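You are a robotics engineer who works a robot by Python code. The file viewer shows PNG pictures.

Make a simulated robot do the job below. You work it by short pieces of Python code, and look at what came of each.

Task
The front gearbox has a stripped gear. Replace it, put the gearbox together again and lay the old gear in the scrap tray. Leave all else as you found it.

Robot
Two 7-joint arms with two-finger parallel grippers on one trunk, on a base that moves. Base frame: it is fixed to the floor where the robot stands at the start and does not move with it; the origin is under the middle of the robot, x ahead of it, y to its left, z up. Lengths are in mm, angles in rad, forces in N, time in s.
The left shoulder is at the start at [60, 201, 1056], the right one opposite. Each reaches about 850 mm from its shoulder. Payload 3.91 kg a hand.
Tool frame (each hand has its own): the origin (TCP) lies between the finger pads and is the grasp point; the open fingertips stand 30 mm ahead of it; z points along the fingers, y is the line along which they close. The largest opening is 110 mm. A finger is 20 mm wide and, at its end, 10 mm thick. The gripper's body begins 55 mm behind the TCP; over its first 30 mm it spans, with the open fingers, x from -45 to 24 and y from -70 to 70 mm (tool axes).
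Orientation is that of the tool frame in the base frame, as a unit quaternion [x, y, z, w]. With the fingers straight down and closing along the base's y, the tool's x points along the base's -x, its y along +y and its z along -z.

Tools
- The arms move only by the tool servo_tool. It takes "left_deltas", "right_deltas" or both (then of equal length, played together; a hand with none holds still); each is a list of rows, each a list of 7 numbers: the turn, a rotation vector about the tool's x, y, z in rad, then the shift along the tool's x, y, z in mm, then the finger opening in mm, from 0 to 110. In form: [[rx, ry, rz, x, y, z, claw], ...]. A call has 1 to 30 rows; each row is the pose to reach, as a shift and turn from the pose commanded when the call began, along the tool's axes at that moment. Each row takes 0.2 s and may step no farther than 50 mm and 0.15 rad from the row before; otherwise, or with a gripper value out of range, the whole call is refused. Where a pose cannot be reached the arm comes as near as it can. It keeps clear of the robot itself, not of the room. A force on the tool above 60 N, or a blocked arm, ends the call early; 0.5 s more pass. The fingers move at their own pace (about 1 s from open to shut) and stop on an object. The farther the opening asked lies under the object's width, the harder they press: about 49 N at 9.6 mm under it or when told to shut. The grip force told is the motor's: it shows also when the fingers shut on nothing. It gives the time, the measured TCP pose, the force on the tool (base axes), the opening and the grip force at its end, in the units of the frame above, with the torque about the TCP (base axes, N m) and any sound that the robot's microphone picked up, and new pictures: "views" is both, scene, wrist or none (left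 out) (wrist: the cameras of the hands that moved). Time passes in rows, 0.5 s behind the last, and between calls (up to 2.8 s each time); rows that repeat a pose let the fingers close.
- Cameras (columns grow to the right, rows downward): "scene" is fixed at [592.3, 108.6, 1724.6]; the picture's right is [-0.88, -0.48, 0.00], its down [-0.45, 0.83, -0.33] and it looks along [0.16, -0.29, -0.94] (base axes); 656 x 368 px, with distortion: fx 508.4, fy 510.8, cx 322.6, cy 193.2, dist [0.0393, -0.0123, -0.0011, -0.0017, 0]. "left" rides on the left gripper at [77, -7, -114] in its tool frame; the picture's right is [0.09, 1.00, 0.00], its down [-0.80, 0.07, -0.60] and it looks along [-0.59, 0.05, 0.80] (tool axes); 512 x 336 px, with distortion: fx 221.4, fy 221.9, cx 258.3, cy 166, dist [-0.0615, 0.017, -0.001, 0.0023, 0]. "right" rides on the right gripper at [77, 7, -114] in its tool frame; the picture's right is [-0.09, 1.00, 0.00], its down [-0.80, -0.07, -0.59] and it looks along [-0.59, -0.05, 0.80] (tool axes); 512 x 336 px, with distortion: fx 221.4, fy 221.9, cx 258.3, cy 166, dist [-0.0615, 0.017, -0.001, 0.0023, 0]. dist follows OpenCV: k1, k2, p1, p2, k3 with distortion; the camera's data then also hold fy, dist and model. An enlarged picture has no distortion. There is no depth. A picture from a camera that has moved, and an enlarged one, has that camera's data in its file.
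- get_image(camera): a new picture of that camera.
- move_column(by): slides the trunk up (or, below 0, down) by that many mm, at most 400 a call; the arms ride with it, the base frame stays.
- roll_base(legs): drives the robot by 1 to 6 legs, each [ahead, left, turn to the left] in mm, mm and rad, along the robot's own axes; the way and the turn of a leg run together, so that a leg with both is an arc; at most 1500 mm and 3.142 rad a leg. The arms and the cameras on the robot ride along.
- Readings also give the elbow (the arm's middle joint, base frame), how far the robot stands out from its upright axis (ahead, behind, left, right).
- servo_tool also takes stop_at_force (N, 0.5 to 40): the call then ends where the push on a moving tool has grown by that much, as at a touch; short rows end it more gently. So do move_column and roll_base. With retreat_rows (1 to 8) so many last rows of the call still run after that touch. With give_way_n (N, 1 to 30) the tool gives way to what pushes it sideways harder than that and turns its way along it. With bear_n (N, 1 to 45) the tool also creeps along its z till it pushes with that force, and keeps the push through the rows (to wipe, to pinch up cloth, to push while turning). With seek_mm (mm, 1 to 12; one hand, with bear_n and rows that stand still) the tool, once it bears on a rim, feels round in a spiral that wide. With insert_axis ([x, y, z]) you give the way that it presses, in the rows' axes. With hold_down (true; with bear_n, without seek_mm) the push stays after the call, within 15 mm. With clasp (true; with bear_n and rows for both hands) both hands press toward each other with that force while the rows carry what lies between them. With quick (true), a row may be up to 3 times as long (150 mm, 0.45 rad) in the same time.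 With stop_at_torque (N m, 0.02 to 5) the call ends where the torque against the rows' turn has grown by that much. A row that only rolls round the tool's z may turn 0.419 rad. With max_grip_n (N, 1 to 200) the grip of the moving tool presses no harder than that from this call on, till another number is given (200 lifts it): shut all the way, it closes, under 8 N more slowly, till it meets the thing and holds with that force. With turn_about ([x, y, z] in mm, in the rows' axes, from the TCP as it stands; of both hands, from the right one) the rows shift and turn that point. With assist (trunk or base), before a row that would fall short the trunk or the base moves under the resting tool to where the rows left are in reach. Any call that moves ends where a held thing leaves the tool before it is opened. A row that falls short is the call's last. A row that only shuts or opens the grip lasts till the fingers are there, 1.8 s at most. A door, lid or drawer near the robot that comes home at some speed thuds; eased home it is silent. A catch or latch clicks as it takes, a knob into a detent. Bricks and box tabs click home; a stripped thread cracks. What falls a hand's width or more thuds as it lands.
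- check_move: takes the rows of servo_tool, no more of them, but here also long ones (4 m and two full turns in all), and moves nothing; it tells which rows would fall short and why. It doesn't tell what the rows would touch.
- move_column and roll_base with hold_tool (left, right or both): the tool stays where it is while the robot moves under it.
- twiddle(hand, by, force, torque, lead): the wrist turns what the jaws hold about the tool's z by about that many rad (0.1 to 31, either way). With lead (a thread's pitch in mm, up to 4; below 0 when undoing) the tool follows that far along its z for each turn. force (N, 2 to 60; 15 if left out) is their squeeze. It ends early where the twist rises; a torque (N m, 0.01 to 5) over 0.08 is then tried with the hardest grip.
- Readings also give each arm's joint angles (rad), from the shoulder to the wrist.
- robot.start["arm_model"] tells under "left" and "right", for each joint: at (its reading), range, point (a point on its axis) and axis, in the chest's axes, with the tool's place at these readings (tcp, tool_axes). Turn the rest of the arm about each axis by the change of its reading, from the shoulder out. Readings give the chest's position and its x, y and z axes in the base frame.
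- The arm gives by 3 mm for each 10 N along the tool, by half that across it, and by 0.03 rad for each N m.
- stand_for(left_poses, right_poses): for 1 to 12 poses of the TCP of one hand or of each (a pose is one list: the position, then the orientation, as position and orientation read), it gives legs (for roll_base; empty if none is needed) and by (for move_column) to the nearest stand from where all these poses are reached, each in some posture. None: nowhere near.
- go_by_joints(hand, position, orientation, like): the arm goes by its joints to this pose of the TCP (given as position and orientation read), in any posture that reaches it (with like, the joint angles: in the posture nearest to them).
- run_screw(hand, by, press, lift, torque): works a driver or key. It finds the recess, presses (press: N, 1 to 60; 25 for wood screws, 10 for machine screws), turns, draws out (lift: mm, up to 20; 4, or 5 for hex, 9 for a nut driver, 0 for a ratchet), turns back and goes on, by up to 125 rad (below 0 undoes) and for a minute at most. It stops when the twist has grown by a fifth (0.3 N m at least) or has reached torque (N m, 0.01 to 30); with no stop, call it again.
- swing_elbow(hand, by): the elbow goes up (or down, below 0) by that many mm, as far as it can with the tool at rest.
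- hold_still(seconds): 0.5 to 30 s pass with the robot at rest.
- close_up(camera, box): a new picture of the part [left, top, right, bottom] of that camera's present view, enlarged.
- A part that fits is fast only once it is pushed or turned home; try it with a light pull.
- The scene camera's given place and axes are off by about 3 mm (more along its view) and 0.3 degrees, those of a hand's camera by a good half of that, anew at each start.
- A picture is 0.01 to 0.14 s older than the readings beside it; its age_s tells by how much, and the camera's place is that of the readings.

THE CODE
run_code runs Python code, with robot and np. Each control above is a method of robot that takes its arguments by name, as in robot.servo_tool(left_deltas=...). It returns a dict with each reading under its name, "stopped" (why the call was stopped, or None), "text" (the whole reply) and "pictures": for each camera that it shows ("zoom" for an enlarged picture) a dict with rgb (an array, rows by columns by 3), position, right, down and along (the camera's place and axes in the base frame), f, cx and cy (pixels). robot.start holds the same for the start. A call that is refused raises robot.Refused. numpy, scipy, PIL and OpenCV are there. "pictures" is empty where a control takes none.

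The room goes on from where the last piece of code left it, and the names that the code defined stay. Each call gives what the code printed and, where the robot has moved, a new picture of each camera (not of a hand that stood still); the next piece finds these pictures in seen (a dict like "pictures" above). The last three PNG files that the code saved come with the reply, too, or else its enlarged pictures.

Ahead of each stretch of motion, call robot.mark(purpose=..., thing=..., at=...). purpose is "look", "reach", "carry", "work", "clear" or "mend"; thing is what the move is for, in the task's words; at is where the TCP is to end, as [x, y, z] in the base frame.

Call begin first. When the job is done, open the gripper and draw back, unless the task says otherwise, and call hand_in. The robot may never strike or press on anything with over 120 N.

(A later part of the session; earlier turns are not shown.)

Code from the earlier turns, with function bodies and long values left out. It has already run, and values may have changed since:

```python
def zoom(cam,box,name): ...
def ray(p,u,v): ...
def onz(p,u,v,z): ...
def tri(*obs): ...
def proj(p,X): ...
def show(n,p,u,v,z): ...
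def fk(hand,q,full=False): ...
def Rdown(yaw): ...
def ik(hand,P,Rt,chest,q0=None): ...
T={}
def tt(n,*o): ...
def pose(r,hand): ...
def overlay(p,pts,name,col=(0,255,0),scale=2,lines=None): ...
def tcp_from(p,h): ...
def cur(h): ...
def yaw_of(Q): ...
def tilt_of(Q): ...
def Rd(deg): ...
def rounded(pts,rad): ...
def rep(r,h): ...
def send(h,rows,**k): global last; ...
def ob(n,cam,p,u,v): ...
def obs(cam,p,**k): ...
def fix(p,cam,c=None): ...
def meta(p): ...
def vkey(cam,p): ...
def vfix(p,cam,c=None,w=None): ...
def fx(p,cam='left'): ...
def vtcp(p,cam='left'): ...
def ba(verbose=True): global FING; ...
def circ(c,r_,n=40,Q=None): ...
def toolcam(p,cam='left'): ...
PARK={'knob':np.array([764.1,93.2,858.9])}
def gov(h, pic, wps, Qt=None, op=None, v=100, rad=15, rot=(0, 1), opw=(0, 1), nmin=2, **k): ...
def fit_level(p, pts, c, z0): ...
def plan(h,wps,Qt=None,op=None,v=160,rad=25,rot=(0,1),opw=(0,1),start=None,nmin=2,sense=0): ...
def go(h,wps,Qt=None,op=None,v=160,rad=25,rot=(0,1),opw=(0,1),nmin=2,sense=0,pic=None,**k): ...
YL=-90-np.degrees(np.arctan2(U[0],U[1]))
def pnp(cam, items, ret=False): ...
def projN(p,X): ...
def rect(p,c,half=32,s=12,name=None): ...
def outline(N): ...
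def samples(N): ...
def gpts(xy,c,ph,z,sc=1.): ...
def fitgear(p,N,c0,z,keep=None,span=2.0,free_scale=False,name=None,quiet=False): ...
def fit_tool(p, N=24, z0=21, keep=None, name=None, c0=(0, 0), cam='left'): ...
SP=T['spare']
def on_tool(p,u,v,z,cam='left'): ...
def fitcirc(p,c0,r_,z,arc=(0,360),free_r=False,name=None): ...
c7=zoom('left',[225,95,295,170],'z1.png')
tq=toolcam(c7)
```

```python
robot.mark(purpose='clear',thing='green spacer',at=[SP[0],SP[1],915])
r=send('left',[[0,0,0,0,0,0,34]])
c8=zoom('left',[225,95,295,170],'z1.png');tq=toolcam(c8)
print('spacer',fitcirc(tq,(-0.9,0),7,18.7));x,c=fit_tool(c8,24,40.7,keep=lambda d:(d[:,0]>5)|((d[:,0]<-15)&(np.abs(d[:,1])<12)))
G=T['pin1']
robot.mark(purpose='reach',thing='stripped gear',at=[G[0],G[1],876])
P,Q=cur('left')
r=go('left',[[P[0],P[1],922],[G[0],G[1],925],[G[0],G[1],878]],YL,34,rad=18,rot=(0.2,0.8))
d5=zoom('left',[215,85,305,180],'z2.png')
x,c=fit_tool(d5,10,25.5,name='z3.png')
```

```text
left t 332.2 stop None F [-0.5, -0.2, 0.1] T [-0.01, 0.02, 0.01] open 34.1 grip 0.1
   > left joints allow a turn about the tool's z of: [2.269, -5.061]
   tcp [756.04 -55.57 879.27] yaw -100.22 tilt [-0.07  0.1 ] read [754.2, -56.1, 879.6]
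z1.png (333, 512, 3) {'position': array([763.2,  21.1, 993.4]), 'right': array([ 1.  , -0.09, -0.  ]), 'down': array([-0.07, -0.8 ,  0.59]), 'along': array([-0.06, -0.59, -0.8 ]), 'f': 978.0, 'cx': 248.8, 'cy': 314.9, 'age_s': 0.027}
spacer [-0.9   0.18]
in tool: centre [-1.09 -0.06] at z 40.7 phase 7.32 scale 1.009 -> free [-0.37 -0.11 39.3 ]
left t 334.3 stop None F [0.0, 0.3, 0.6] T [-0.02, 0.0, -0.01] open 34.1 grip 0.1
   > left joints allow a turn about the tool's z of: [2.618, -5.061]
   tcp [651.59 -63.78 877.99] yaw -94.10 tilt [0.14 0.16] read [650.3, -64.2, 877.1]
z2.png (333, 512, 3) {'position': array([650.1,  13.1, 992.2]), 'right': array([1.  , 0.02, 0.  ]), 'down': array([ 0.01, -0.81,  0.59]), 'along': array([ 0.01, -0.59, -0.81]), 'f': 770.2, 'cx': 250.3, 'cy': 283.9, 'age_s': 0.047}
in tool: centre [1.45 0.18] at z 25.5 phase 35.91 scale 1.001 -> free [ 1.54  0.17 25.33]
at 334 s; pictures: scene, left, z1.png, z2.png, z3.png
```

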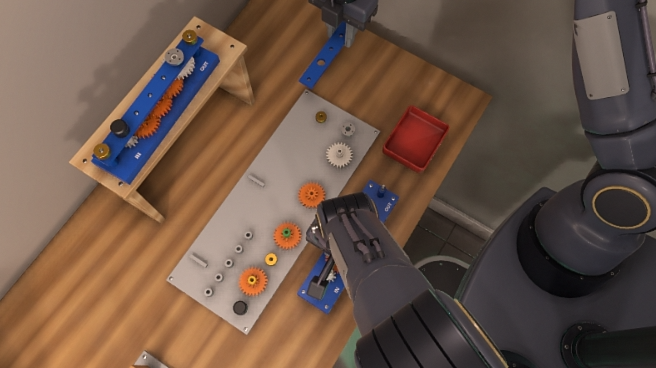

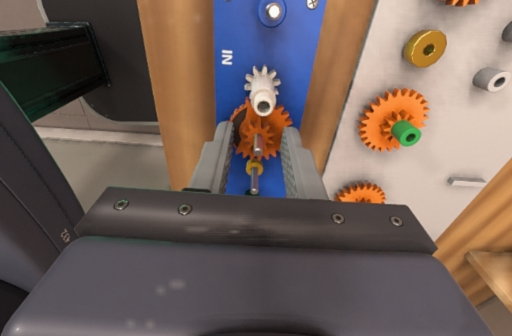

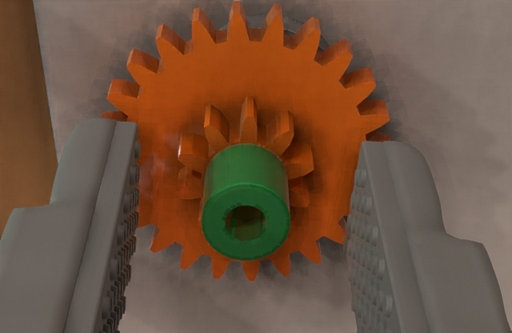

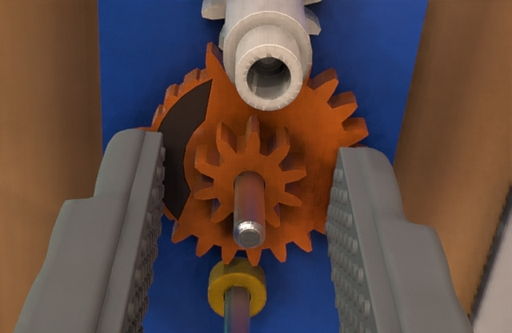

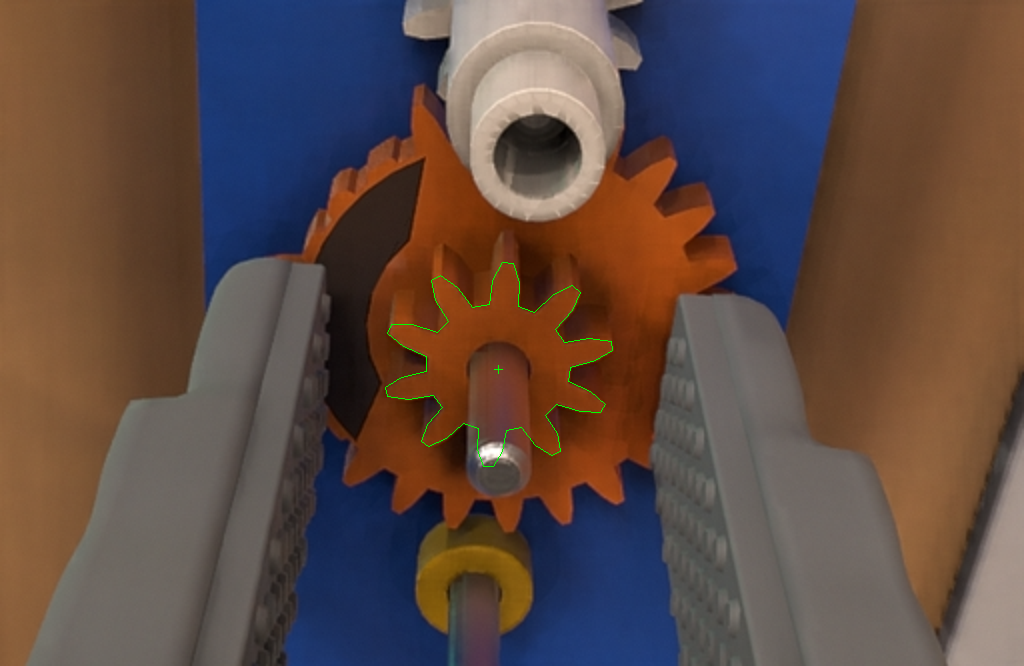

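```python
r=send('left',[[0,0,0,1.5,0.2,1.7,30],[0,0,0,1.5,0.2,1.7,0]],max_grip_n=20)
d6=zoom('left',[215,85,305,180],'z1.png');x,c=fit_tool(d6,10,23.6,keep=lambda d:np.abs(d[:,1])<10)
robot.mark(purpose='work',thing='stripped gear',at=[G[0],G[1],922])
r=send('left',[[0,0,0,0,0,-z,0] for z in (2,4,7,11,16,21,26,31,36,41,46)],stop_at_force=6)
d7=zoom('left',[205,60,315,180],'z2.png');x,c=fit_tool(d7,10,23.6,keep=lambda d:np.abs(d[:,1])<10)
d8=zoom('left',[215,0,320,110],'z3.png')
```

```text
left t 335.5 stop None F [-0.7, 0.0, 1.8] T [0.07, 0.02, 0.03] open 22.0 grip 16.6
   > left joints allow a turn about the tool's z of: [2.618, -5.061]
   tcp [651.71 -62.06 877.02] yaw -94.10 tilt [0.05 0.06] read [651.4, -62.3, 876.6]
z1.png (333, 512, 3) {'position': array([650.4,  15. , 991.1]), 'right': array([1.  , 0.02, 0.  ]), 'down': array([ 0.01, -0.8 ,  0.59]), 'along': array([ 0.01, -0.59, -0.8 ]), 'f': 770.2, 'cx': 250.3, 'cy': 283.9, 'age_s': 0.033}
in tool: centre [ 0.02 -0.12] at z 23.6 phase 35.79 scale 0.998 -> free [-0.11 -0.11 23.83]
left t 338.1 stop None F [-0.2, 1.4, -0.6] T [0.0, -0.01, -0.01] open 22.0 grip 16.2
   > left joints allow a turn about the tool's z of: [2.618, -5.061]
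   tcp [651.96 -60.92 922.29] yaw -94.05 tilt [0.19 0.08] read [650.6, -62.7, 922.3]
z2.png (333, 512, 3) {'position': array([ 650.3,   16.1, 1036.4]), 'right': array([1.  , 0.02, 0.  ]), 'down': array([ 0.01, -0.8 ,  0.59]), 'along': array([ 0.01, -0.59, -0.8 ]), 'f': 606.4, 'cx': 251.8, 'cy': 294.3, 'age_s': 0.038}
in tool: centre [ 0.04 -0.09] at z 23.6 phase 35.70 scale 0.999 -> free [-0.04 -0.09 23.75]
z3.png (333, 512, 3) {'position': array([ 650.3,   16.1, 1036.4]), 'right': array([1.  , 0.02, 0.  ]), 'down': array([ 0.01, -0.8 ,  0.59]), 'along': array([ 0.01, -0.59, -0.8 ]), 'f': 641.6, 'cx': 229.3, 'cy': 495.2, 'age_s': 0.038}
at 338 s; pictures: scene, left, z1.png, z2.png, z3.png
```

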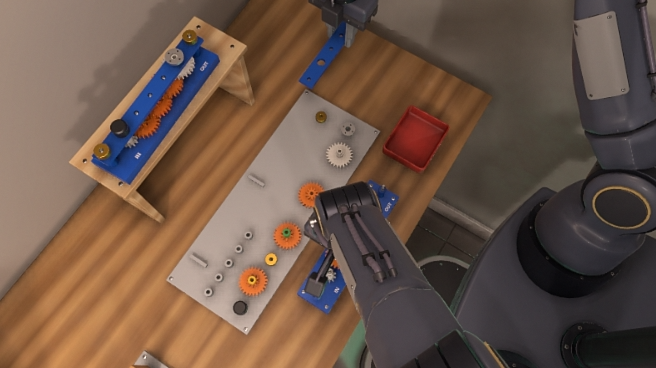

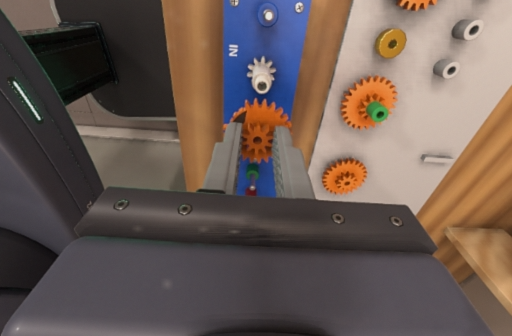

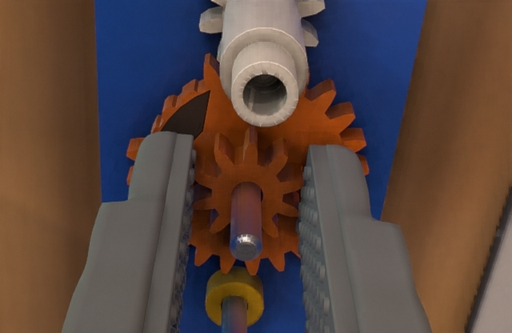

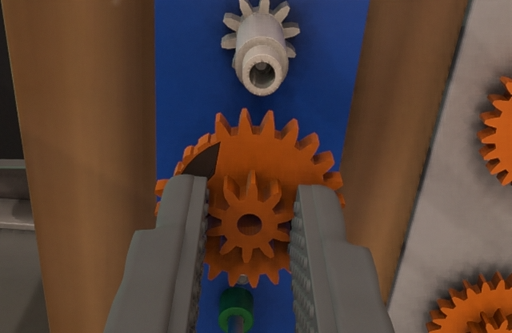

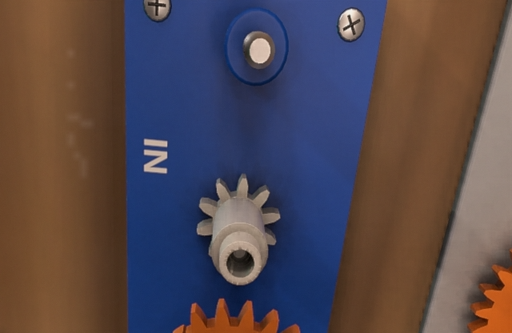

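```python
G1REF=(d6,d7,d8)
robot.mark(purpose='carry',thing='old gear',at=[634,-335,863])
P,Q=cur('left')
rows=plan('left',[[P[0],P[1]-4,942],[634,-335,942],[634,-335,874]],YL,v=190,rad=[15,40])
print(robot.check_move(left_deltas=rows.tolist())['text'])
r=send('left',rows)
t1=zoom('left',[150,20,370,200],'z1.png')
r=send('left',[[0,0,0,0,0,z,0] for z in (4,7,9,11,13,15,17,19)],stop_at_force=3)
t2=zoom('left',[150,20,370,200],'z2.png')
```

```text
every row is in reach
left t 340.9 stop None F [-0.6, -0.5, -0.1] T [-0.02, -0.04, 0.01] open 22.0 grip 16.6
   > left joints allow a turn about the tool's z of: [2.793, -4.189]
   tcp [ 635.01 -336.18  874.2 ] yaw -94.12 tilt [0.11 0.15] read [633.4, -336.2, 873.7]
z1.png (333, 512, 3) {'position': array([ 633.6, -259.3,  988.4]), 'right': array([1.  , 0.02, 0.  ]), 'down': array([ 0.01, -0.81,  0.59]), 'along': array([ 0.01, -0.59, -0.81]), 'f': 397.0, 'cx': 253.8, 'cy': 270.7, 'age_s': 0.043}
left t 342.6 stop stopped in row 6 (left hand): the force on the tool changed by as much as was asked; the commanded pose now lies on the row's line, as far along as the tool got F [-0.3, -0.1, 0.4] T [0.0, -0.02, 0.05] open 22.0 grip 16.4
   > left joints allow a turn about the tool's z of: [2.793, -4.189]
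   > stopped in row 6 (left hand): the force on the tool changed by as much as was asked; the commanded pose now lies on the row's line, as far along as the tool got
   tcp [ 633.29 -334.56  862.55] yaw -94.06 tilt [-0.04  0.11] read [631.9, -335.2, 863.1]
z2.png (333, 512, 3) {'position': array([ 632.1, -257.6,  976.7]), 'right': array([ 1.  ,  0.02, -0.  ]), 'down': array([ 0.01, -0.81,  0.59]), 'along': array([ 0.01, -0.59, -0.81]), 'f': 397.0, 'cx': 253.8, 'cy': 270.7, 'age_s': 0.02}
at 343 s; pictures: scene, left, z1.png, z2.png
```

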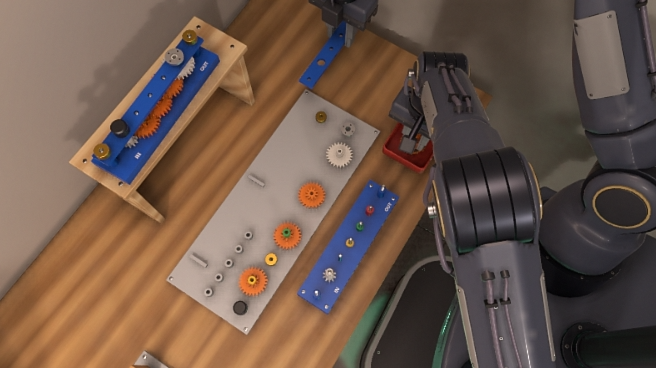

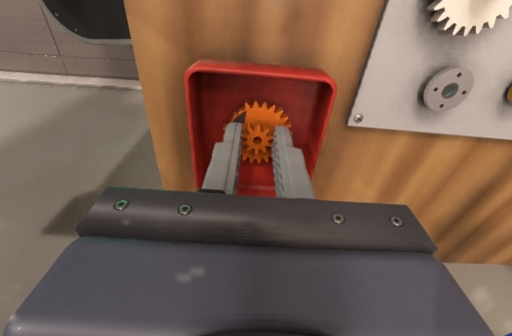

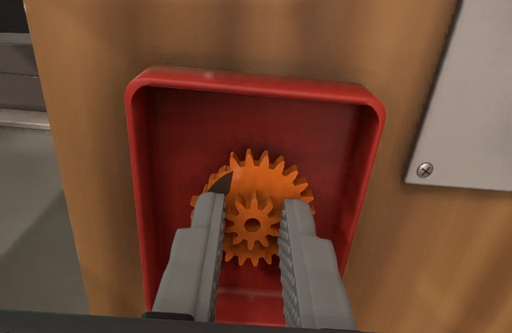

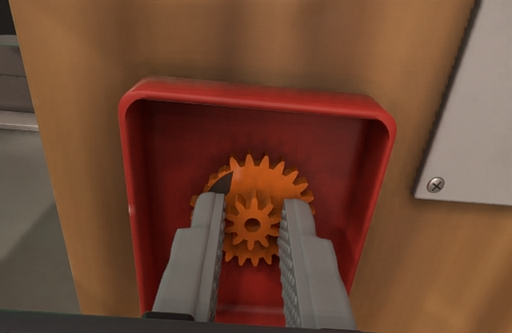

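```python
s5_=zoom('scene',[300,215,385,295],'z3.png')
robot.mark(purpose='clear',thing='old gear',at=[634,-335,910])
r=send('left',[[0,0,0,0,0,0,35]])
robot.mark(purpose='reach',thing='new gear',at=[SP[0],SP[1],871])
P,Q=cur('left')
r=go('left',[[P[0],P[1],928],[SP[0],SP[1],928],[SP[0],SP[1],873]],YL-6,35,rad=25,v=190,rot=(0.2,0.8))
e5=zoom('left',[210,85,310,180],'z1.png')
x,c=fit_tool(e5,24,34,keep=lambda d:(d[:,0]>10)|((d[:,0]<-15)&(np.abs(d[:,1])<12)),name='z2.png')
print('spacer',fitcirc(toolcam(e5),x[:2],7,12))
```

```text
z3.png (373, 656, 3) {'position': array([ 592.3,  108.6, 1724.6]), 'right': array([-0.88, -0.48,  0.  ]), 'down': array([-0.45,  0.83, -0.33]), 'along': array([ 0.16, -0.29, -0.94]), 'f': 2383.9, 'cx': 234.6, 'cy': -102.0, 'age_s': 0.035}
left t 343.4 stop None F [-0.2, 0.1, -0.2] T [0.0, -0.01, -0.01] open 35.0 grip 0.0
   > left joints allow a turn about the tool's z of: [2.793, -4.189]
   tcp [ 632.83 -334.9   861.61] yaw -94.07 tilt [0.04 0.14] read [632.5, -336.6, 863.5]
left t 346.7 stop None F [-0.5, -0.1, -0.4] T [0.0, 0.0, 0.0] open 35.0 grip 0.0
   > left joints allow a turn about the tool's z of: [2.269, -5.061]
   tcp [757.94 -57.54 874.39] yaw -99.84 tilt [-0.07 -0.21] read [756.2, -58.6, 874.3]
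z1.png (333, 512, 3) {'position': array([764.6,  19.8, 988.1]), 'right': array([ 1.  , -0.08, -0.  ]), 'down': array([-0.07, -0.8 ,  0.6 ]), 'along': array([-0.05, -0.6 , -0.8 ]), 'f': 770.2, 'cx': 250.4, 'cy': 283.9, 'age_s': 0.038}
in tool: centre [ 0.61 -2.17] at z 34 phase 7.65 scale 1.008 -> free [ 1.26 -2.2  32.77]
spacer [ 0.69 -1.89]
at 347 s; pictures: scene, left, z3.png, z1.png, z2.png
```

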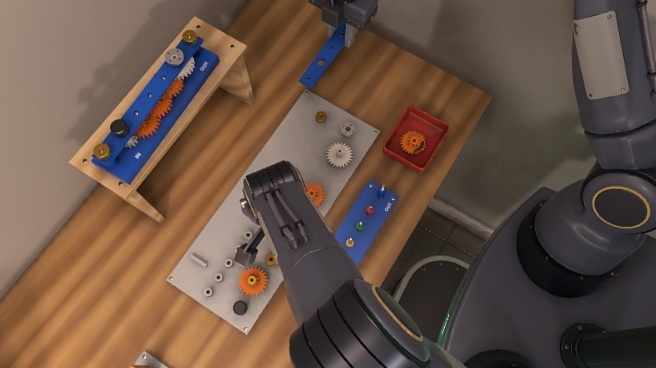

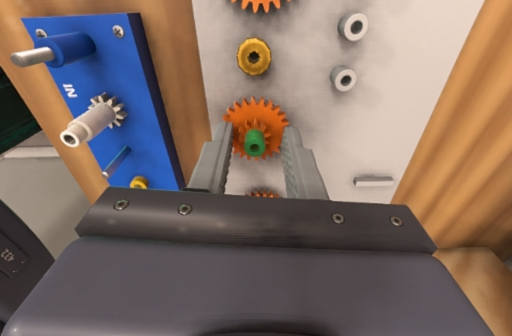

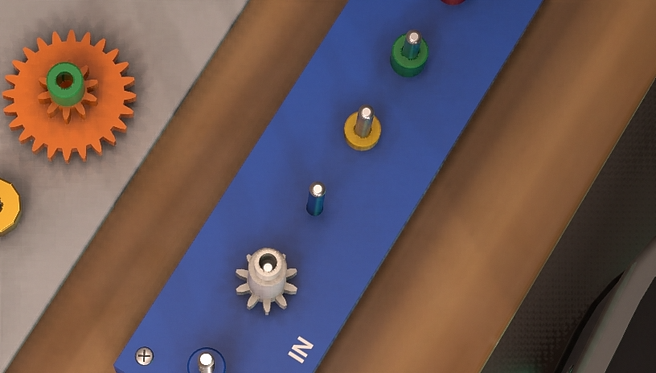

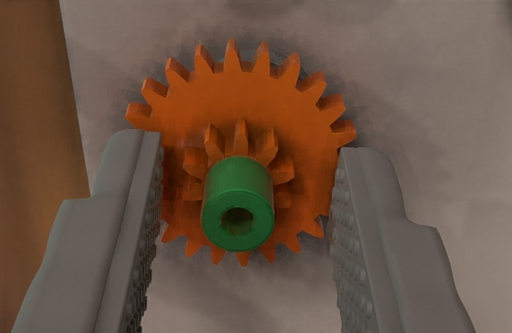

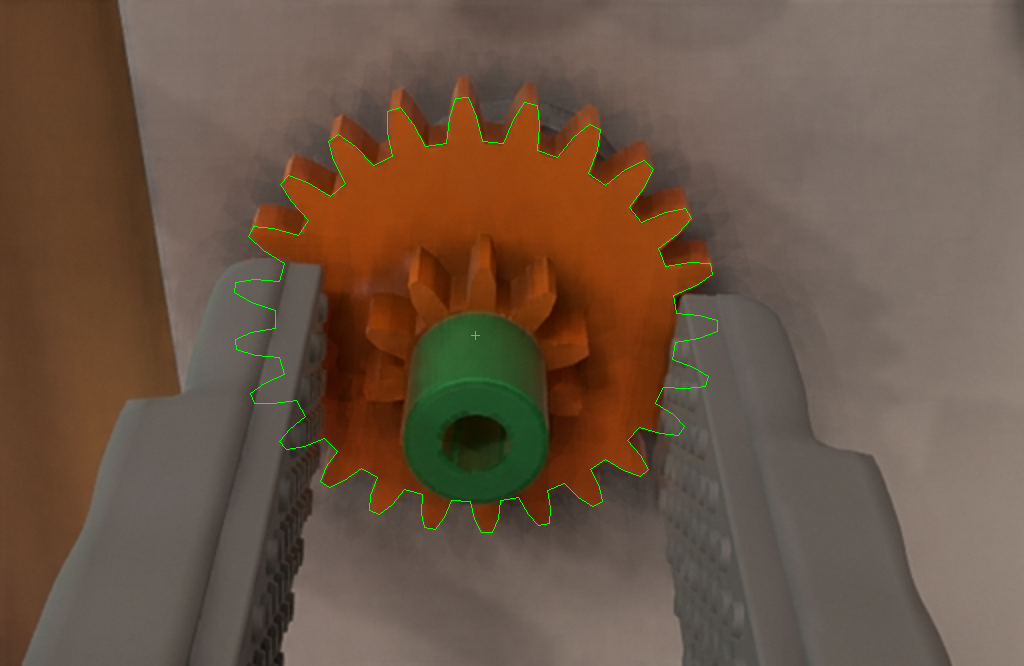

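```python
r=send('left',[[0,0,0,0.9,-2.2,1.8,o] for o in (31,27,23,0)],max_grip_n=20)
e6=zoom('left',[210,85,310,180],'z1.png')
KP=lambda d:(d[:,0]>10)|((d[:,0]<-15)&(np.abs(d[:,1])<8))
x,c=fit_tool(e6,24,31.7,keep=KP);print('spacer',fitcirc(toolcam(e6),x[:2],7,9.7))
# phase of the input pinion from the last clear view
pnp('left',[(d8,'scrINn',157,6),(d8,'scrINf',351,24),(d8,'studIN',260,49),(d8,'spig',240,263)])
xi=fitgear(fx(d8),10,T['pin0'],844.5,keep=lambda d:(d[:,1]>-4)&(np.linalg.norm(d,axis=1)>8),span=0.7,name='z2.png')
line=YL+180   # direction from OUT to IN, deg
def wrap(a,p): return (a+p/2)%p-p/2
def mate(ph_pinion): # wheel turn from the pose with a gap on the line of centres
    return -wrap(ph_pinion-line,36)*10/24
print('line',line,'wheel turn',mate(xi[2]))
```

```text
left t 348.3 stop None F [-0.2, -0.5, -0.3] T [-0.01, 0.01, 0.06] open 21.7 grip 18.6
   > left joints allow a turn about the tool's z of: [2.269, -5.061]
   tcp [755.32 -54.27 871.61] yaw -99.77 tilt [-0.03 -0.38] read [754.9, -55.4, 871.1]
z1.png (333, 512, 3) {'position': array([761.8,  23.4, 985.1]), 'right': array([ 1.  , -0.08,  0.  ]), 'down': array([-0.07, -0.8 ,  0.6 ]), 'along': array([-0.05, -0.6 , -0.8 ]), 'f': 770.2, 'cx': 250.4, 'cy': 283.9, 'age_s': 0.024}
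in tool: centre [-0.87 -0.03] at z 31.7 phase 7.68 scale 1.009 -> free [-0.15 -0.09 30.38]
spacer [-0.74  0.41]
pnp [-0.62 -0.9   0.73  2.43 -0.23 -2.67] res [ 0.09 -1.82  0.16  0.64 -0.02  1.17 -0.3   0.  ] 
  tcp [651.34 -61.82 923.02] yaw -94.21 [0.21 0.22]
gear 10 centre [654.25 -29.06] phase 11.10 scale [] score 9.20
line 86.00029996258914 wheel turn 1.2101132896205986
at 348 s; pictures: scene, left, z1.png, z2.png
```

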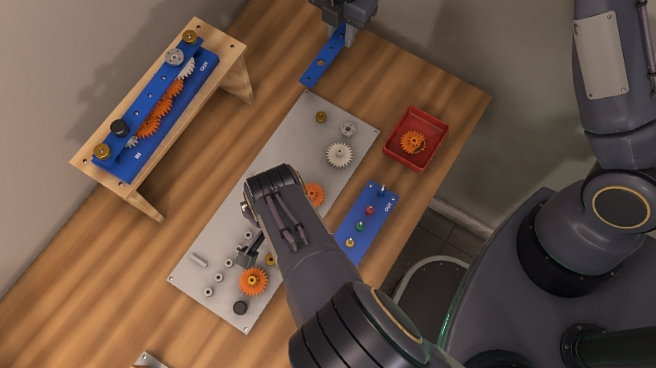

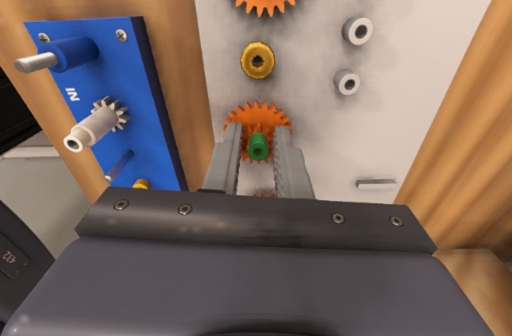

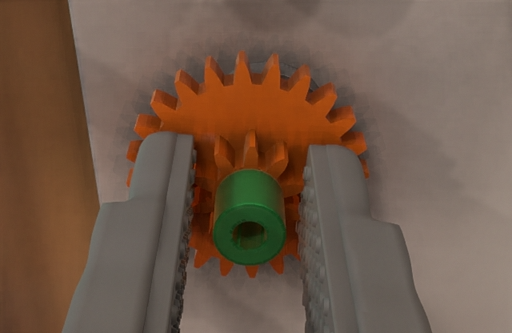

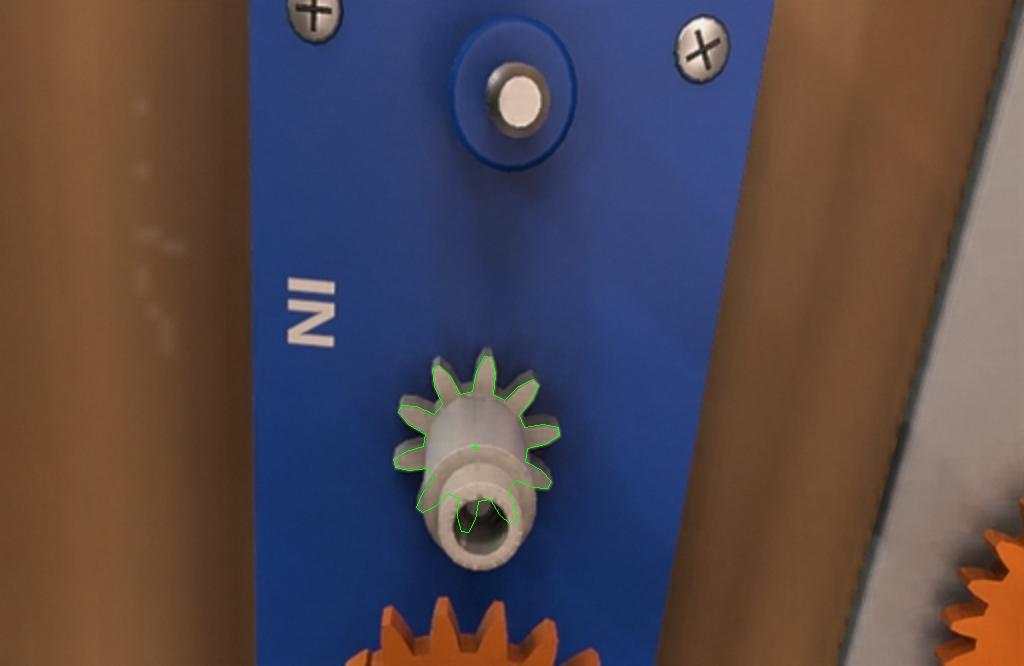

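```python
robot.mark(purpose='carry',thing='new gear',at=[G[0],G[1],876])
P,Q=cur('left')
Y1=YL+1.4
r=go('left',[[P[0],P[1],935],[G[0],G[1],935],[G[0]+0.3,G[1]+0.4,921]],Y1,rad=[25,10],v=110,rot=(0.2,0.85))
e7=zoom('left',[210,85,310,180],'z1.png');x,c=fit_tool(e7,24,31.2,keep=KP);print('spacer',fitcirc(toolcam(e7),x[:2],7,9.2))
e8=zoom('left',[215,0,320,110],'z2.png');e9=zoom('left',[235,150,275,198],'z3.png')
```

```text
left t 350.8 stop None F [-0.6, 1.4, -0.2] T [0.02, -0.02, -0.01] open 21.7 grip 18.1
   > left joints allow a turn about the tool's z of: [2.618, -5.061]
   tcp [651.8  -63.89 920.77] yaw -92.68 tilt [0.09 0.32] read [650.6, -65.6, 921.5]
z1.png (333, 512, 3) {'position': array([ 648.5,   12.6, 1035.2]), 'right': array([1.  , 0.04, 0.  ]), 'down': array([ 0.03, -0.81,  0.59]), 'along': array([ 0.03, -0.59, -0.81]), 'f': 770.2, 'cx': 250.4, 'cy': 283.9, 'age_s': 0.046}
in tool: centre [-0.6  -0.06] at z 31.2 phase 7.69 scale 1.010 -> free [ 0.15 -0.12 29.83]
spacer [-0.11  0.37]
z2.png (333, 512, 3) {'position': array([ 648.5,   12.6, 1035.2]), 'right': array([1.  , 0.04, 0.  ]), 'down': array([ 0.03, -0.81,  0.59]), 'along': array([ 0.03, -0.59, -0.81]), 'f': 641.6, 'cx': 229.3, 'cy': 495.2, 'age_s': 0.046}
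z3.png (333, 512, 3) {'position': array([ 648.5,   12.6, 1035.2]), 'right': array([1.  , 0.04, 0.  ]), 'down': array([ 0.03, -0.81,  0.59]), 'along': array([ 0.03, -0.59, -0.81]), 'f': 1537.7, 'cx': 279.0, 'cy': 110.6, 'age_s': 0.046}
at 351 s; pictures: scene, left, z1.png, z2.png, z3.png
```

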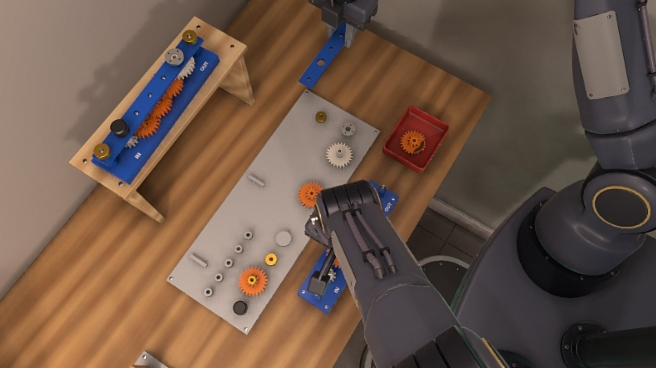

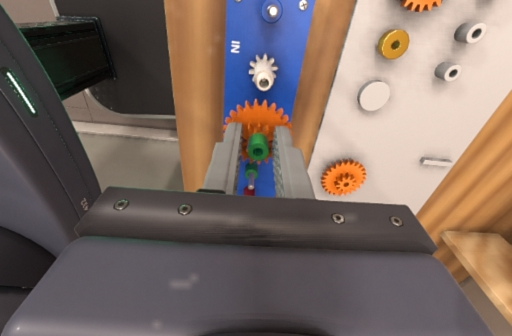

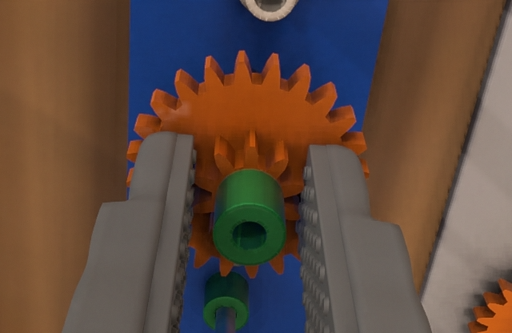

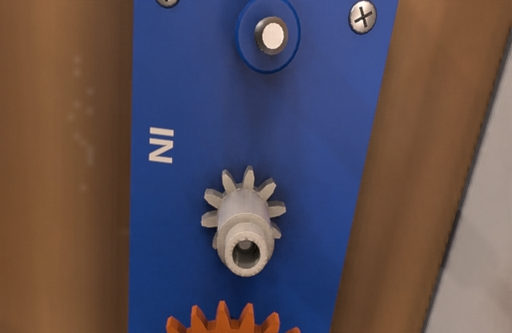

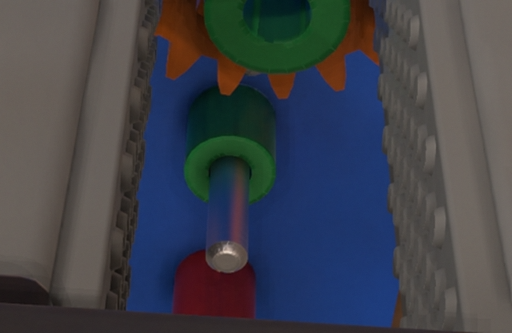

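```python
e10=zoom('left',[350,10,500,120],'z1.png')
P,Q=pnp('left',[(e8,'scrINf',362,17),(e8,'studIN',273,37),(e8,'spig',246,255),(e9,'pin3',227,260)])
print('pin1 in tool',Q.inv().apply(T['pin1']-P),'pin foot',Q.inv().apply(T['pin1']-[0,0,33]-P))
print([proj(fx(e10),T[n]) for n in('sock0','sock1')])
P2,Q2=vtcp(d8);print('ref (just lifted off)',Q2.inv().apply(T['pin1']-P2))
```

```text
z1.png (333, 512, 3) {'position': array([ 648.5,   12.6, 1035.2]), 'right': array([1.  , 0.04, 0.  ]), 'down': array([ 0.03, -0.81,  0.59]), 'along': array([ 0.03, -0.59, -0.81]), 'f': 630.5, 'cx': -236.2, 'cy': 464.7, 'age_s': 0.046}
pnp [-0.71 -0.34  0.51  0.05 -1.42 -0.35] res [ 0.86  0.47 -0.21 -0.52 -0.94  0.4   0.2  -0.17] 
  tcp [651.1  -64.23 921.28] yaw -92.70 [0.17 0.32]
pin1 in tool [ 0.81  0.53 49.31] pin foot [ 0.62  0.44 82.31]
[array([338.81, 190.71]), array([412.25,  70.51])]
ref (just lifted off) [-1.52  0.4  51.05]
at 351 s; pictures: z1.png
```

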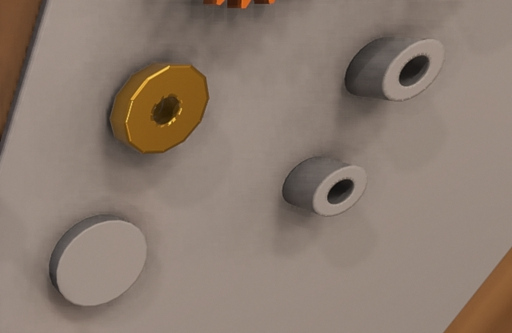

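```python
def down(h,zs,dx,dy,zc=5,slope=(0,0),rz=0,op=0,**k):
    return send(h,[[0,0,rz*min(1,z/zc),dx*min(1,z/zc)+slope[0]*z,dy*min(1,z/zc)+slope[1]*z,z,op] for z in zs],**k)
robot.mark(purpose='work',thing='new gear',at=[G[0],G[1],876])
r=down('left',[3,7,10,12,14,16,20,24,27,30,34,38,40,42,44,46,47.5,49],1.1,0.6,slope=(-0.004,-0.002),stop_at_force=7)
e7=zoom('left',[210,85,310,180],'z1.png');x,c=fit_tool(e7,24,31.2,keep=lambda d:((d[:,0]>10)&(np.abs(d[:,1])>9))|((d[:,0]<-15)&(np.abs(d[:,1])<8)))
e8=zoom('left',[215,0,320,125],'z2.png')
```

```text
left t 355.0 stop stopped in row 18 (left hand): the force on the tool changed by as much as was asked; the commanded pose now lies on the row's line, as far along as the tool got F [0.6, 1.1, 0.6] T [0.03, 0.01, 0.03] open 21.7 grip 18.6
   > left joints allow a turn about the tool's z of: [2.618, -5.061]
   > stopped in row 18 (left hand): the force on the tool changed by as much as was asked; the commanded pose now lies on the row's line, as far along as the tool got
   tcp [651.89 -63.3  876.28] yaw -92.72 tilt [0.01 0.32] read [650.8, -62.8, 877.0]
z1.png (333, 512, 3) {'position': array([648.8,  13.2, 990.7]), 'right': array([1.  , 0.04, 0.  ]), 'down': array([ 0.03, -0.81,  0.59]), 'along': array([ 0.02, -0.59, -0.81]), 'f': 770.2, 'cx': 250.4, 'cy': 283.9, 'age_s': 0.02}
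in tool: centre [-0.61 -0.05] at z 31.2 phase 7.71 scale 1.010 -> free [ 0.2  -0.12 29.72]
z2.png (333, 512, 3) {'position': array([648.8,  13.2, 990.7]), 'right': array([1.  , 0.04, 0.  ]), 'down': array([ 0.03, -0.81,  0.59]), 'along': array([ 0.02, -0.59, -0.81]), 'f': 567.1, 'cx': 232.5, 'cy': 437.7, 'age_s': 0.02}
at 355 s; pictures: scene, left, z1.png, z2.png
```

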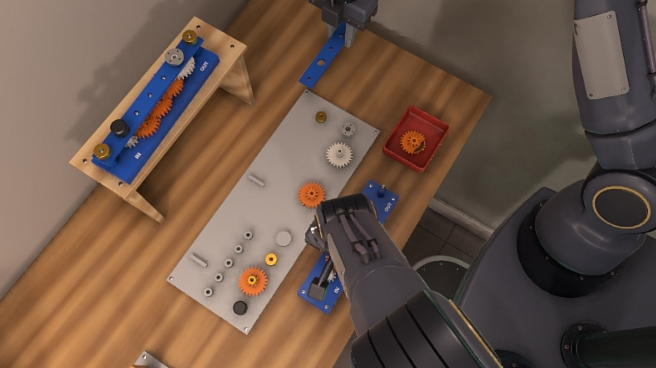

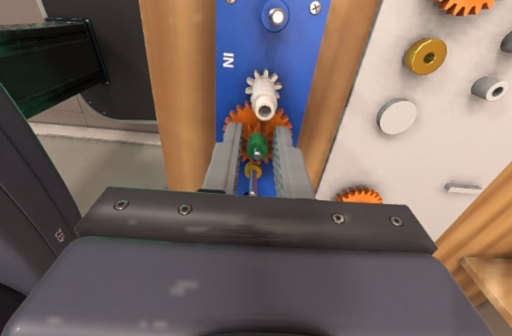

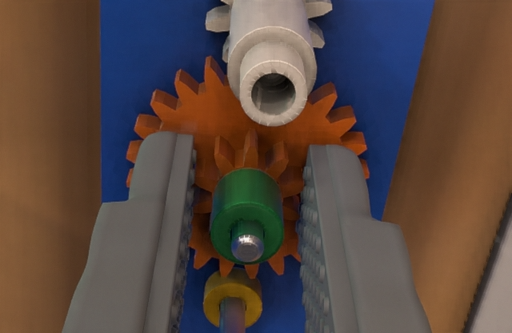

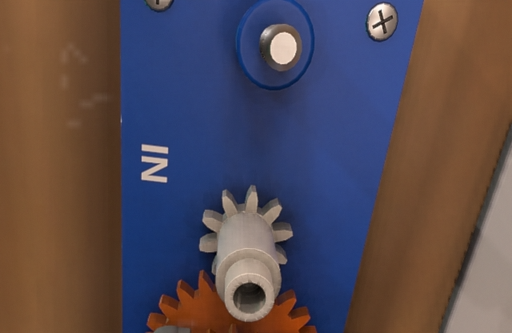

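```python
robot.mark(purpose='clear',thing='new gear',at=[G[0],G[1],920])
r=send('left',[[0,0,0,0,0,0,33]])
e11=zoom('left',[210,85,310,180],'z3.png')
K2=PARK['g2'];print(K2)
robot.mark(purpose='reach',thing='second gear',at=[767.3,45.5,861])
P,Q=cur('left')
r=go('left',[[P[0],P[1],930],[767.3,45.5,925],[767.3,45.5,862]],YL,62,rad=20,opw=(0.25,0.7),rot=(0.2,0.8))
a5=zoom('left',[195,80,325,195],'z1.png');x,c=fit_tool(a5,24,21.5,name='z1.png');print('spacer',fitcirc(toolcam(a5),x[:2],7,6.5))
s5_=zoom('scene',[305,225,375,295],'z2.png')
```

```text
left t 355.8 stop None F [-0.7, -0.6, 0.5] T [0.02, -0.01, 0.01] open 32.6 grip 0.1
   > left joints allow a turn about the tool's z of: [2.618, -5.061]
   tcp [653.15 -63.39 876.16] yaw -92.73 tilt [-0.01  0.33] read [651.8, -62.8, 876.6]
z3.png (333, 512, 3) {'position': array([650.1,  13.1, 990.6]), 'right': array([1.  , 0.04, 0.  ]), 'down': array([ 0.03, -0.81,  0.59]), 'along': array([ 0.02, -0.59, -0.81]), 'f': 770.2, 'cx': 250.4, 'cy': 283.9, 'age_s': 0.039}
[767.75  45.85 861.29]
left t 358.8 stop None F [-0.5, 0.6, 0.6] T [0.02, 0.01, 0.03] open 62.1 grip 0.0
   > left joints allow a turn about the tool's z of: [2.094, -5.236]
   tcp [765.31  43.81 859.88] yaw -93.89 tilt [-0.04 -0.21] read [765.8, 44.2, 860.1]
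z1.png (333, 512, 3) {'position': array([763.9, 121.4, 973.6]), 'right': array([ 1.  ,  0.02, -0.  ]), 'down': array([ 0.02, -0.8 ,  0.6 ]), 'along': array([ 0.01, -0.6 , -0.8 ]), 'f': 634.3, 'cx': 251.5, 'cy': 249.1, 'age_s': 0.044}
in tool: centre [-2.07  2.65] at z 21.5 phase 7.67 scale 1.016 -> free [-0.78  2.51 19.33]
spacer [-1.76  2.45]
z2.png (373, 656, 3) {'position': array([ 592.3,  108.6, 1724.6]), 'right': array([-0.88, -0.48,  0.  ]), 'down': array([-0.45,  0.83, -0.33]), 'along': array([ 0.16, -0.29, -0.94]), 'f': 2728.2, 'cx': 234.4, 'cy': -170.1, 'age_s': 0.026}
at 359 s; pictures: scene, left, z3.png, z1.png, z2.png
```

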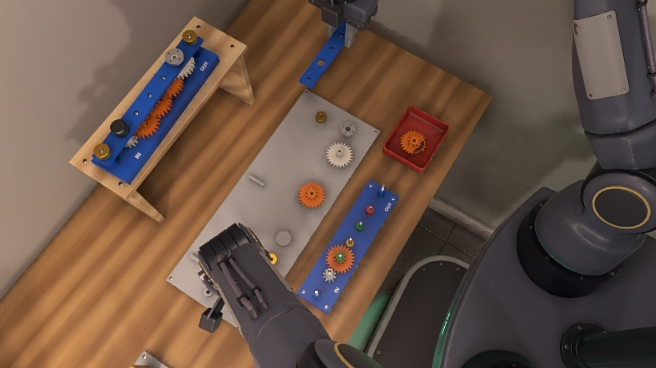

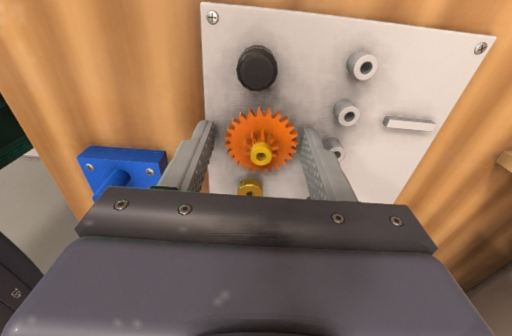

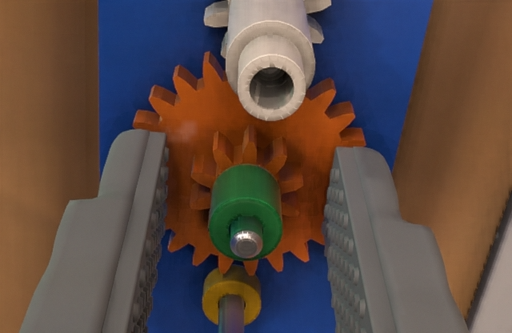

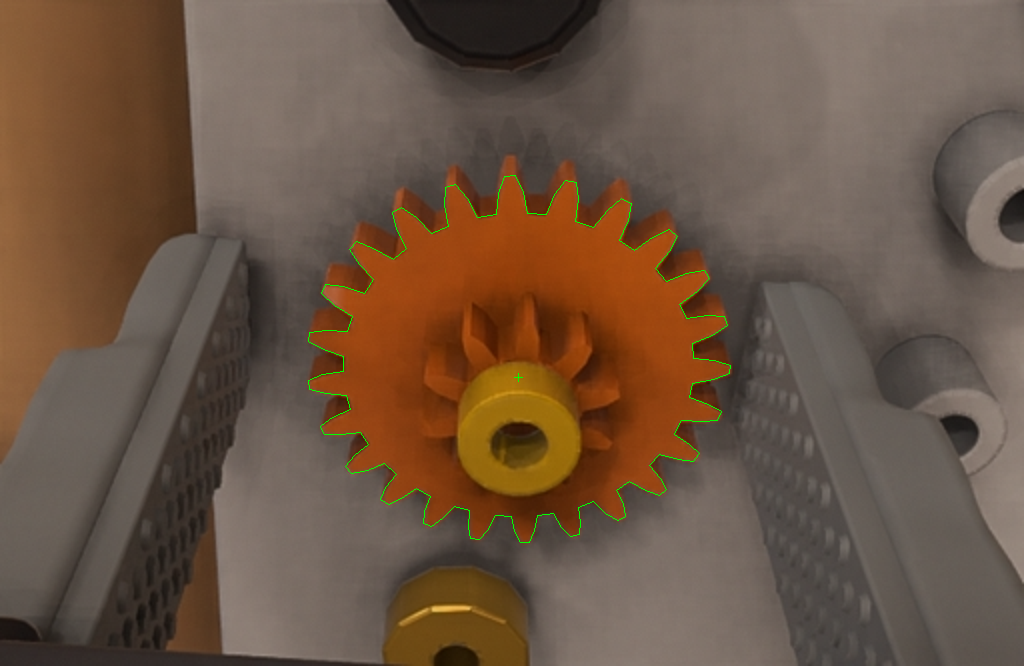

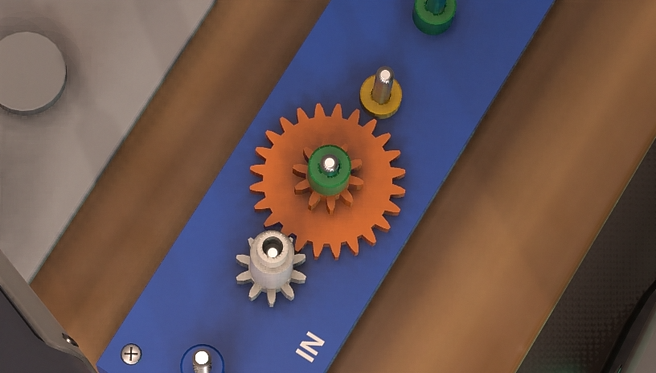

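```python
xw=fitgear(fx(s5_,'scene'),24,T['pin1'],844.5);off1=wrap(xw[2]+7.5-line,15);print('gear1 offset',off1)
r=send('left',[[0,0,0,-0.8,2.5,-1.8,o] for o in (59,55,51.5,0)],max_grip_n=20)
G=T['pin2']
robot.mark(purpose='carry',thing='second gear',at=[G[0],G[1],874])
P,Q=cur('left')
Y2=YL-off1*10/24
r=go('left',[[P[0],P[1],930],[G[0],G[1],930],[G[0]+0.3,G[1]+0.6,907]],Y2,rad=[25,14],v=120)
a7=zoom('left',[195,60,325,195],'z1.png');x,c=fit_tool(a7,24,21.3);
a8=zoom('left',[228,115,288,175],'z2.png');print('spacer',fitcirc(toolcam(a8),x[:2],7,6.3))
a9=zoom('left',[215,0,320,110],'z3.png')
```

```text
gear 24 centre [651.79 -63.37] phase 4.65 scale [] score 8.60
gear1 offset 1.1497021721934857
left t 360.3 stop None F [0.2, 0.4, 1.5] T [-0.01, -0.03, -0.01] open 50.4 grip 18.8
   > left joints allow a turn about the tool's z of: [2.094, -5.236]
   tcp [768.79  45.5  861.04] yaw -93.82 tilt [-0.25  0.04] read [767.4, 43.1, 861.9]
left t 363.7 stop None F [0.1, -0.6, 0.7] T [0.01, 0.01, -0.01] open 50.4 grip 18.4
   > left joints allow a turn about the tool's z of: [2.793, -5.061]
   tcp [649.86 -97.73 908.05] yaw -94.48 tilt [ 0.23 -0.48] read [648.9, -96.2, 909.2]
z1.png (333, 512, 3) {'position': array([ 648.7,  -19.6, 1021.4]), 'right': array([1.  , 0.01, 0.  ]), 'down': array([ 0. , -0.8,  0.6]), 'along': array([ 0.01, -0.6 , -0.8 ]), 'f': 538.5, 'cx': 252.3, 'cy': 261.7, 'age_s': 0.02}
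in tool: centre [ 0.48 -0.11] at z 21.3 phase 7.56 scale 1.000 -> free [ 0.48 -0.11 21.3 ]
z2.png (333, 512, 3) {'position': array([ 648.7,  -19.6, 1021.4]), 'right': array([1.  , 0.01, 0.  ]), 'down': array([ 0. , -0.8,  0.6]), 'along': array([ 0.01, -0.6 , -0.8 ]), 'f': 1226.1, 'cx': 257.8, 'cy': 282.7, 'age_s': 0.02}
spacer [ 0.86 -0.14]
z3.png (333, 512, 3) {'position': array([ 648.7,  -19.6, 1021.4]), 'right': array([1.  , 0.01, 0.  ]), 'down': array([ 0. , -0.8,  0.6]), 'along': array([ 0.01, -0.6 , -0.8 ]), 'f': 641.6, 'cx': 229.3, 'cy': 495.2, 'age_s': 0.02}
at 364 s; pictures: scene, left, z1.png, z2.png, z3.png
```

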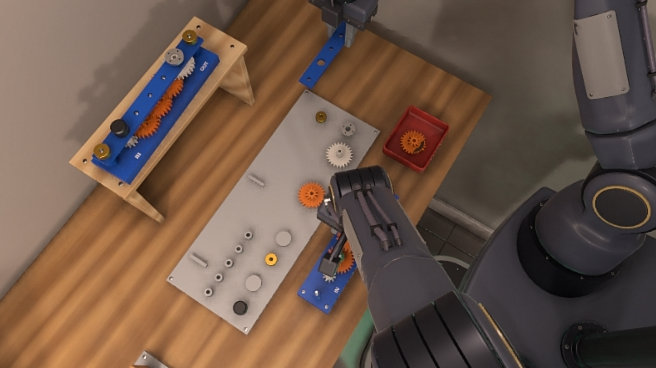

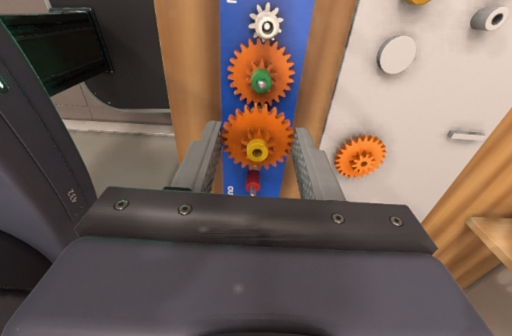

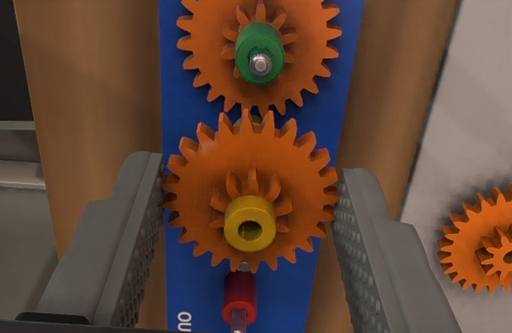

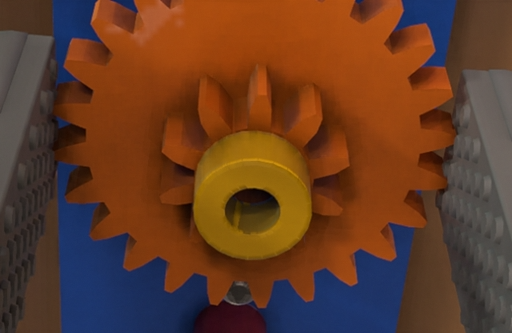

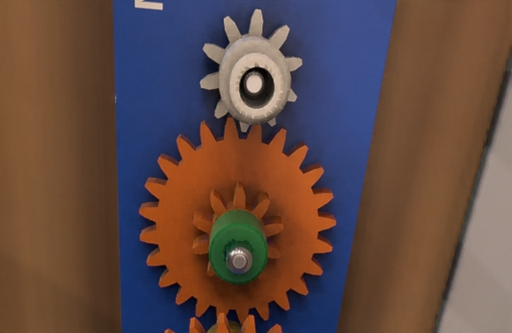

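```python
P,Q=pnp('left',[(a9,'pin0',254,82),(a9,'pin1',239,261),(a8,'pin3',238,294),(a9,'spig',257,87)])
dp=Q.inv().apply(T['pin2']-P);print('pin2 in tool',dp,'foot',Q.inv().apply(T['pin2']-[0,0,26]-P))
xw=fitgear(fx(a9),24,T['pin1'],844.5,free_scale=True);off1=wrap(xw[2]+7.5-line,15)
print('gear1 offset',off1,'wanted',-off1*10/24,'held',wrap(yaw_of(Q)-(x[2]-7.5)-YL,15))
```

```text
pnp [-0.75  0.06 -0.66  0.17 -0.19  0.58] res [ 0.51  0.19  0.08  0.42  0.07 -0.25 -0.73 -0.34] 
  tcp [649.12 -97.67 907.39] yaw -94.44 [ 0.24 -0.47]
pin2 in tool [ 0.72  0.21 35.62] foot [ 0.92  0.09 61.62]
gear 24 centre [651.66 -63.49] phase 4.76 scale [1.] score 8.51
gear1 offset 1.2638573818805838 wanted -0.5266072424502433 held -0.5058718142612832
at 364 s; pictures: none, as the robot has not moved
```

```python
robot.mark(purpose='work',thing='second gear',at=[G[0],G[1],873])
r=down('left',[3,6,8,10,12,16,20,23,26,28,30,32,34,35.5,37,38.5],0.25,0.3,slope=(0.005,-0.003),stop_at_force=7)
a7=zoom('left',[195,60,325,195],'z1.png');x,c=fit_tool(a7,24,21.3,keep=lambda d:(d[:,0]<20)|(np.abs(d[:,1])>9))
a9=zoom('left',[195,0,335,115],'z2.png')
```

```text
left t 367.7 stop stopped in row 16 (left hand): the force on the tool changed by as much as was asked; the commanded pose now lies on the row's line, as far along as the tool got F [0.4, -0.6, 0.3] T [0.01, 0.0, -0.02] open 50.4 grip 18.7
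   > left joints allow a turn about the tool's z of: [2.793, -5.061]
   > stopped in row 16 (left hand): the force on the tool changed by as much as was asked; the commanded pose now lies on the row's line, as far along as the tool got
   tcp [650.26 -97.14 874.48] yaw -94.63 tilt [ 0.13 -0.43] read [649.8, -97.3, 873.8]
z1.png (333, 512, 3) {'position': array([649.5, -19.1, 987.9]), 'right': array([1.  , 0.01, 0.  ]), 'down': array([ 0. , -0.8,  0.6]), 'along': array([ 0.01, -0.6 , -0.8 ]), 'f': 538.5, 'cx': 252.3, 'cy': 261.7, 'age_s': 0.021}
in tool: centre [ 0.46 -0.12] at z 21.3 phase 7.54 scale 1.000 -> free [ 0.48 -0.12 21.27]
z2.png (333, 512, 3) {'position': array([649.5, -19.1, 987.9]), 'right': array([1.  , 0.01, 0.  ]), 'down': array([ 0. , -0.8,  0.6]), 'along': array([ 0.01, -0.6 , -0.8 ]), 'f': 612.6, 'cx': 238.0, 'cy': 473.7, 'age_s': 0.021}
at 368 s; pictures: scene, left, z1.png, z2.png
```

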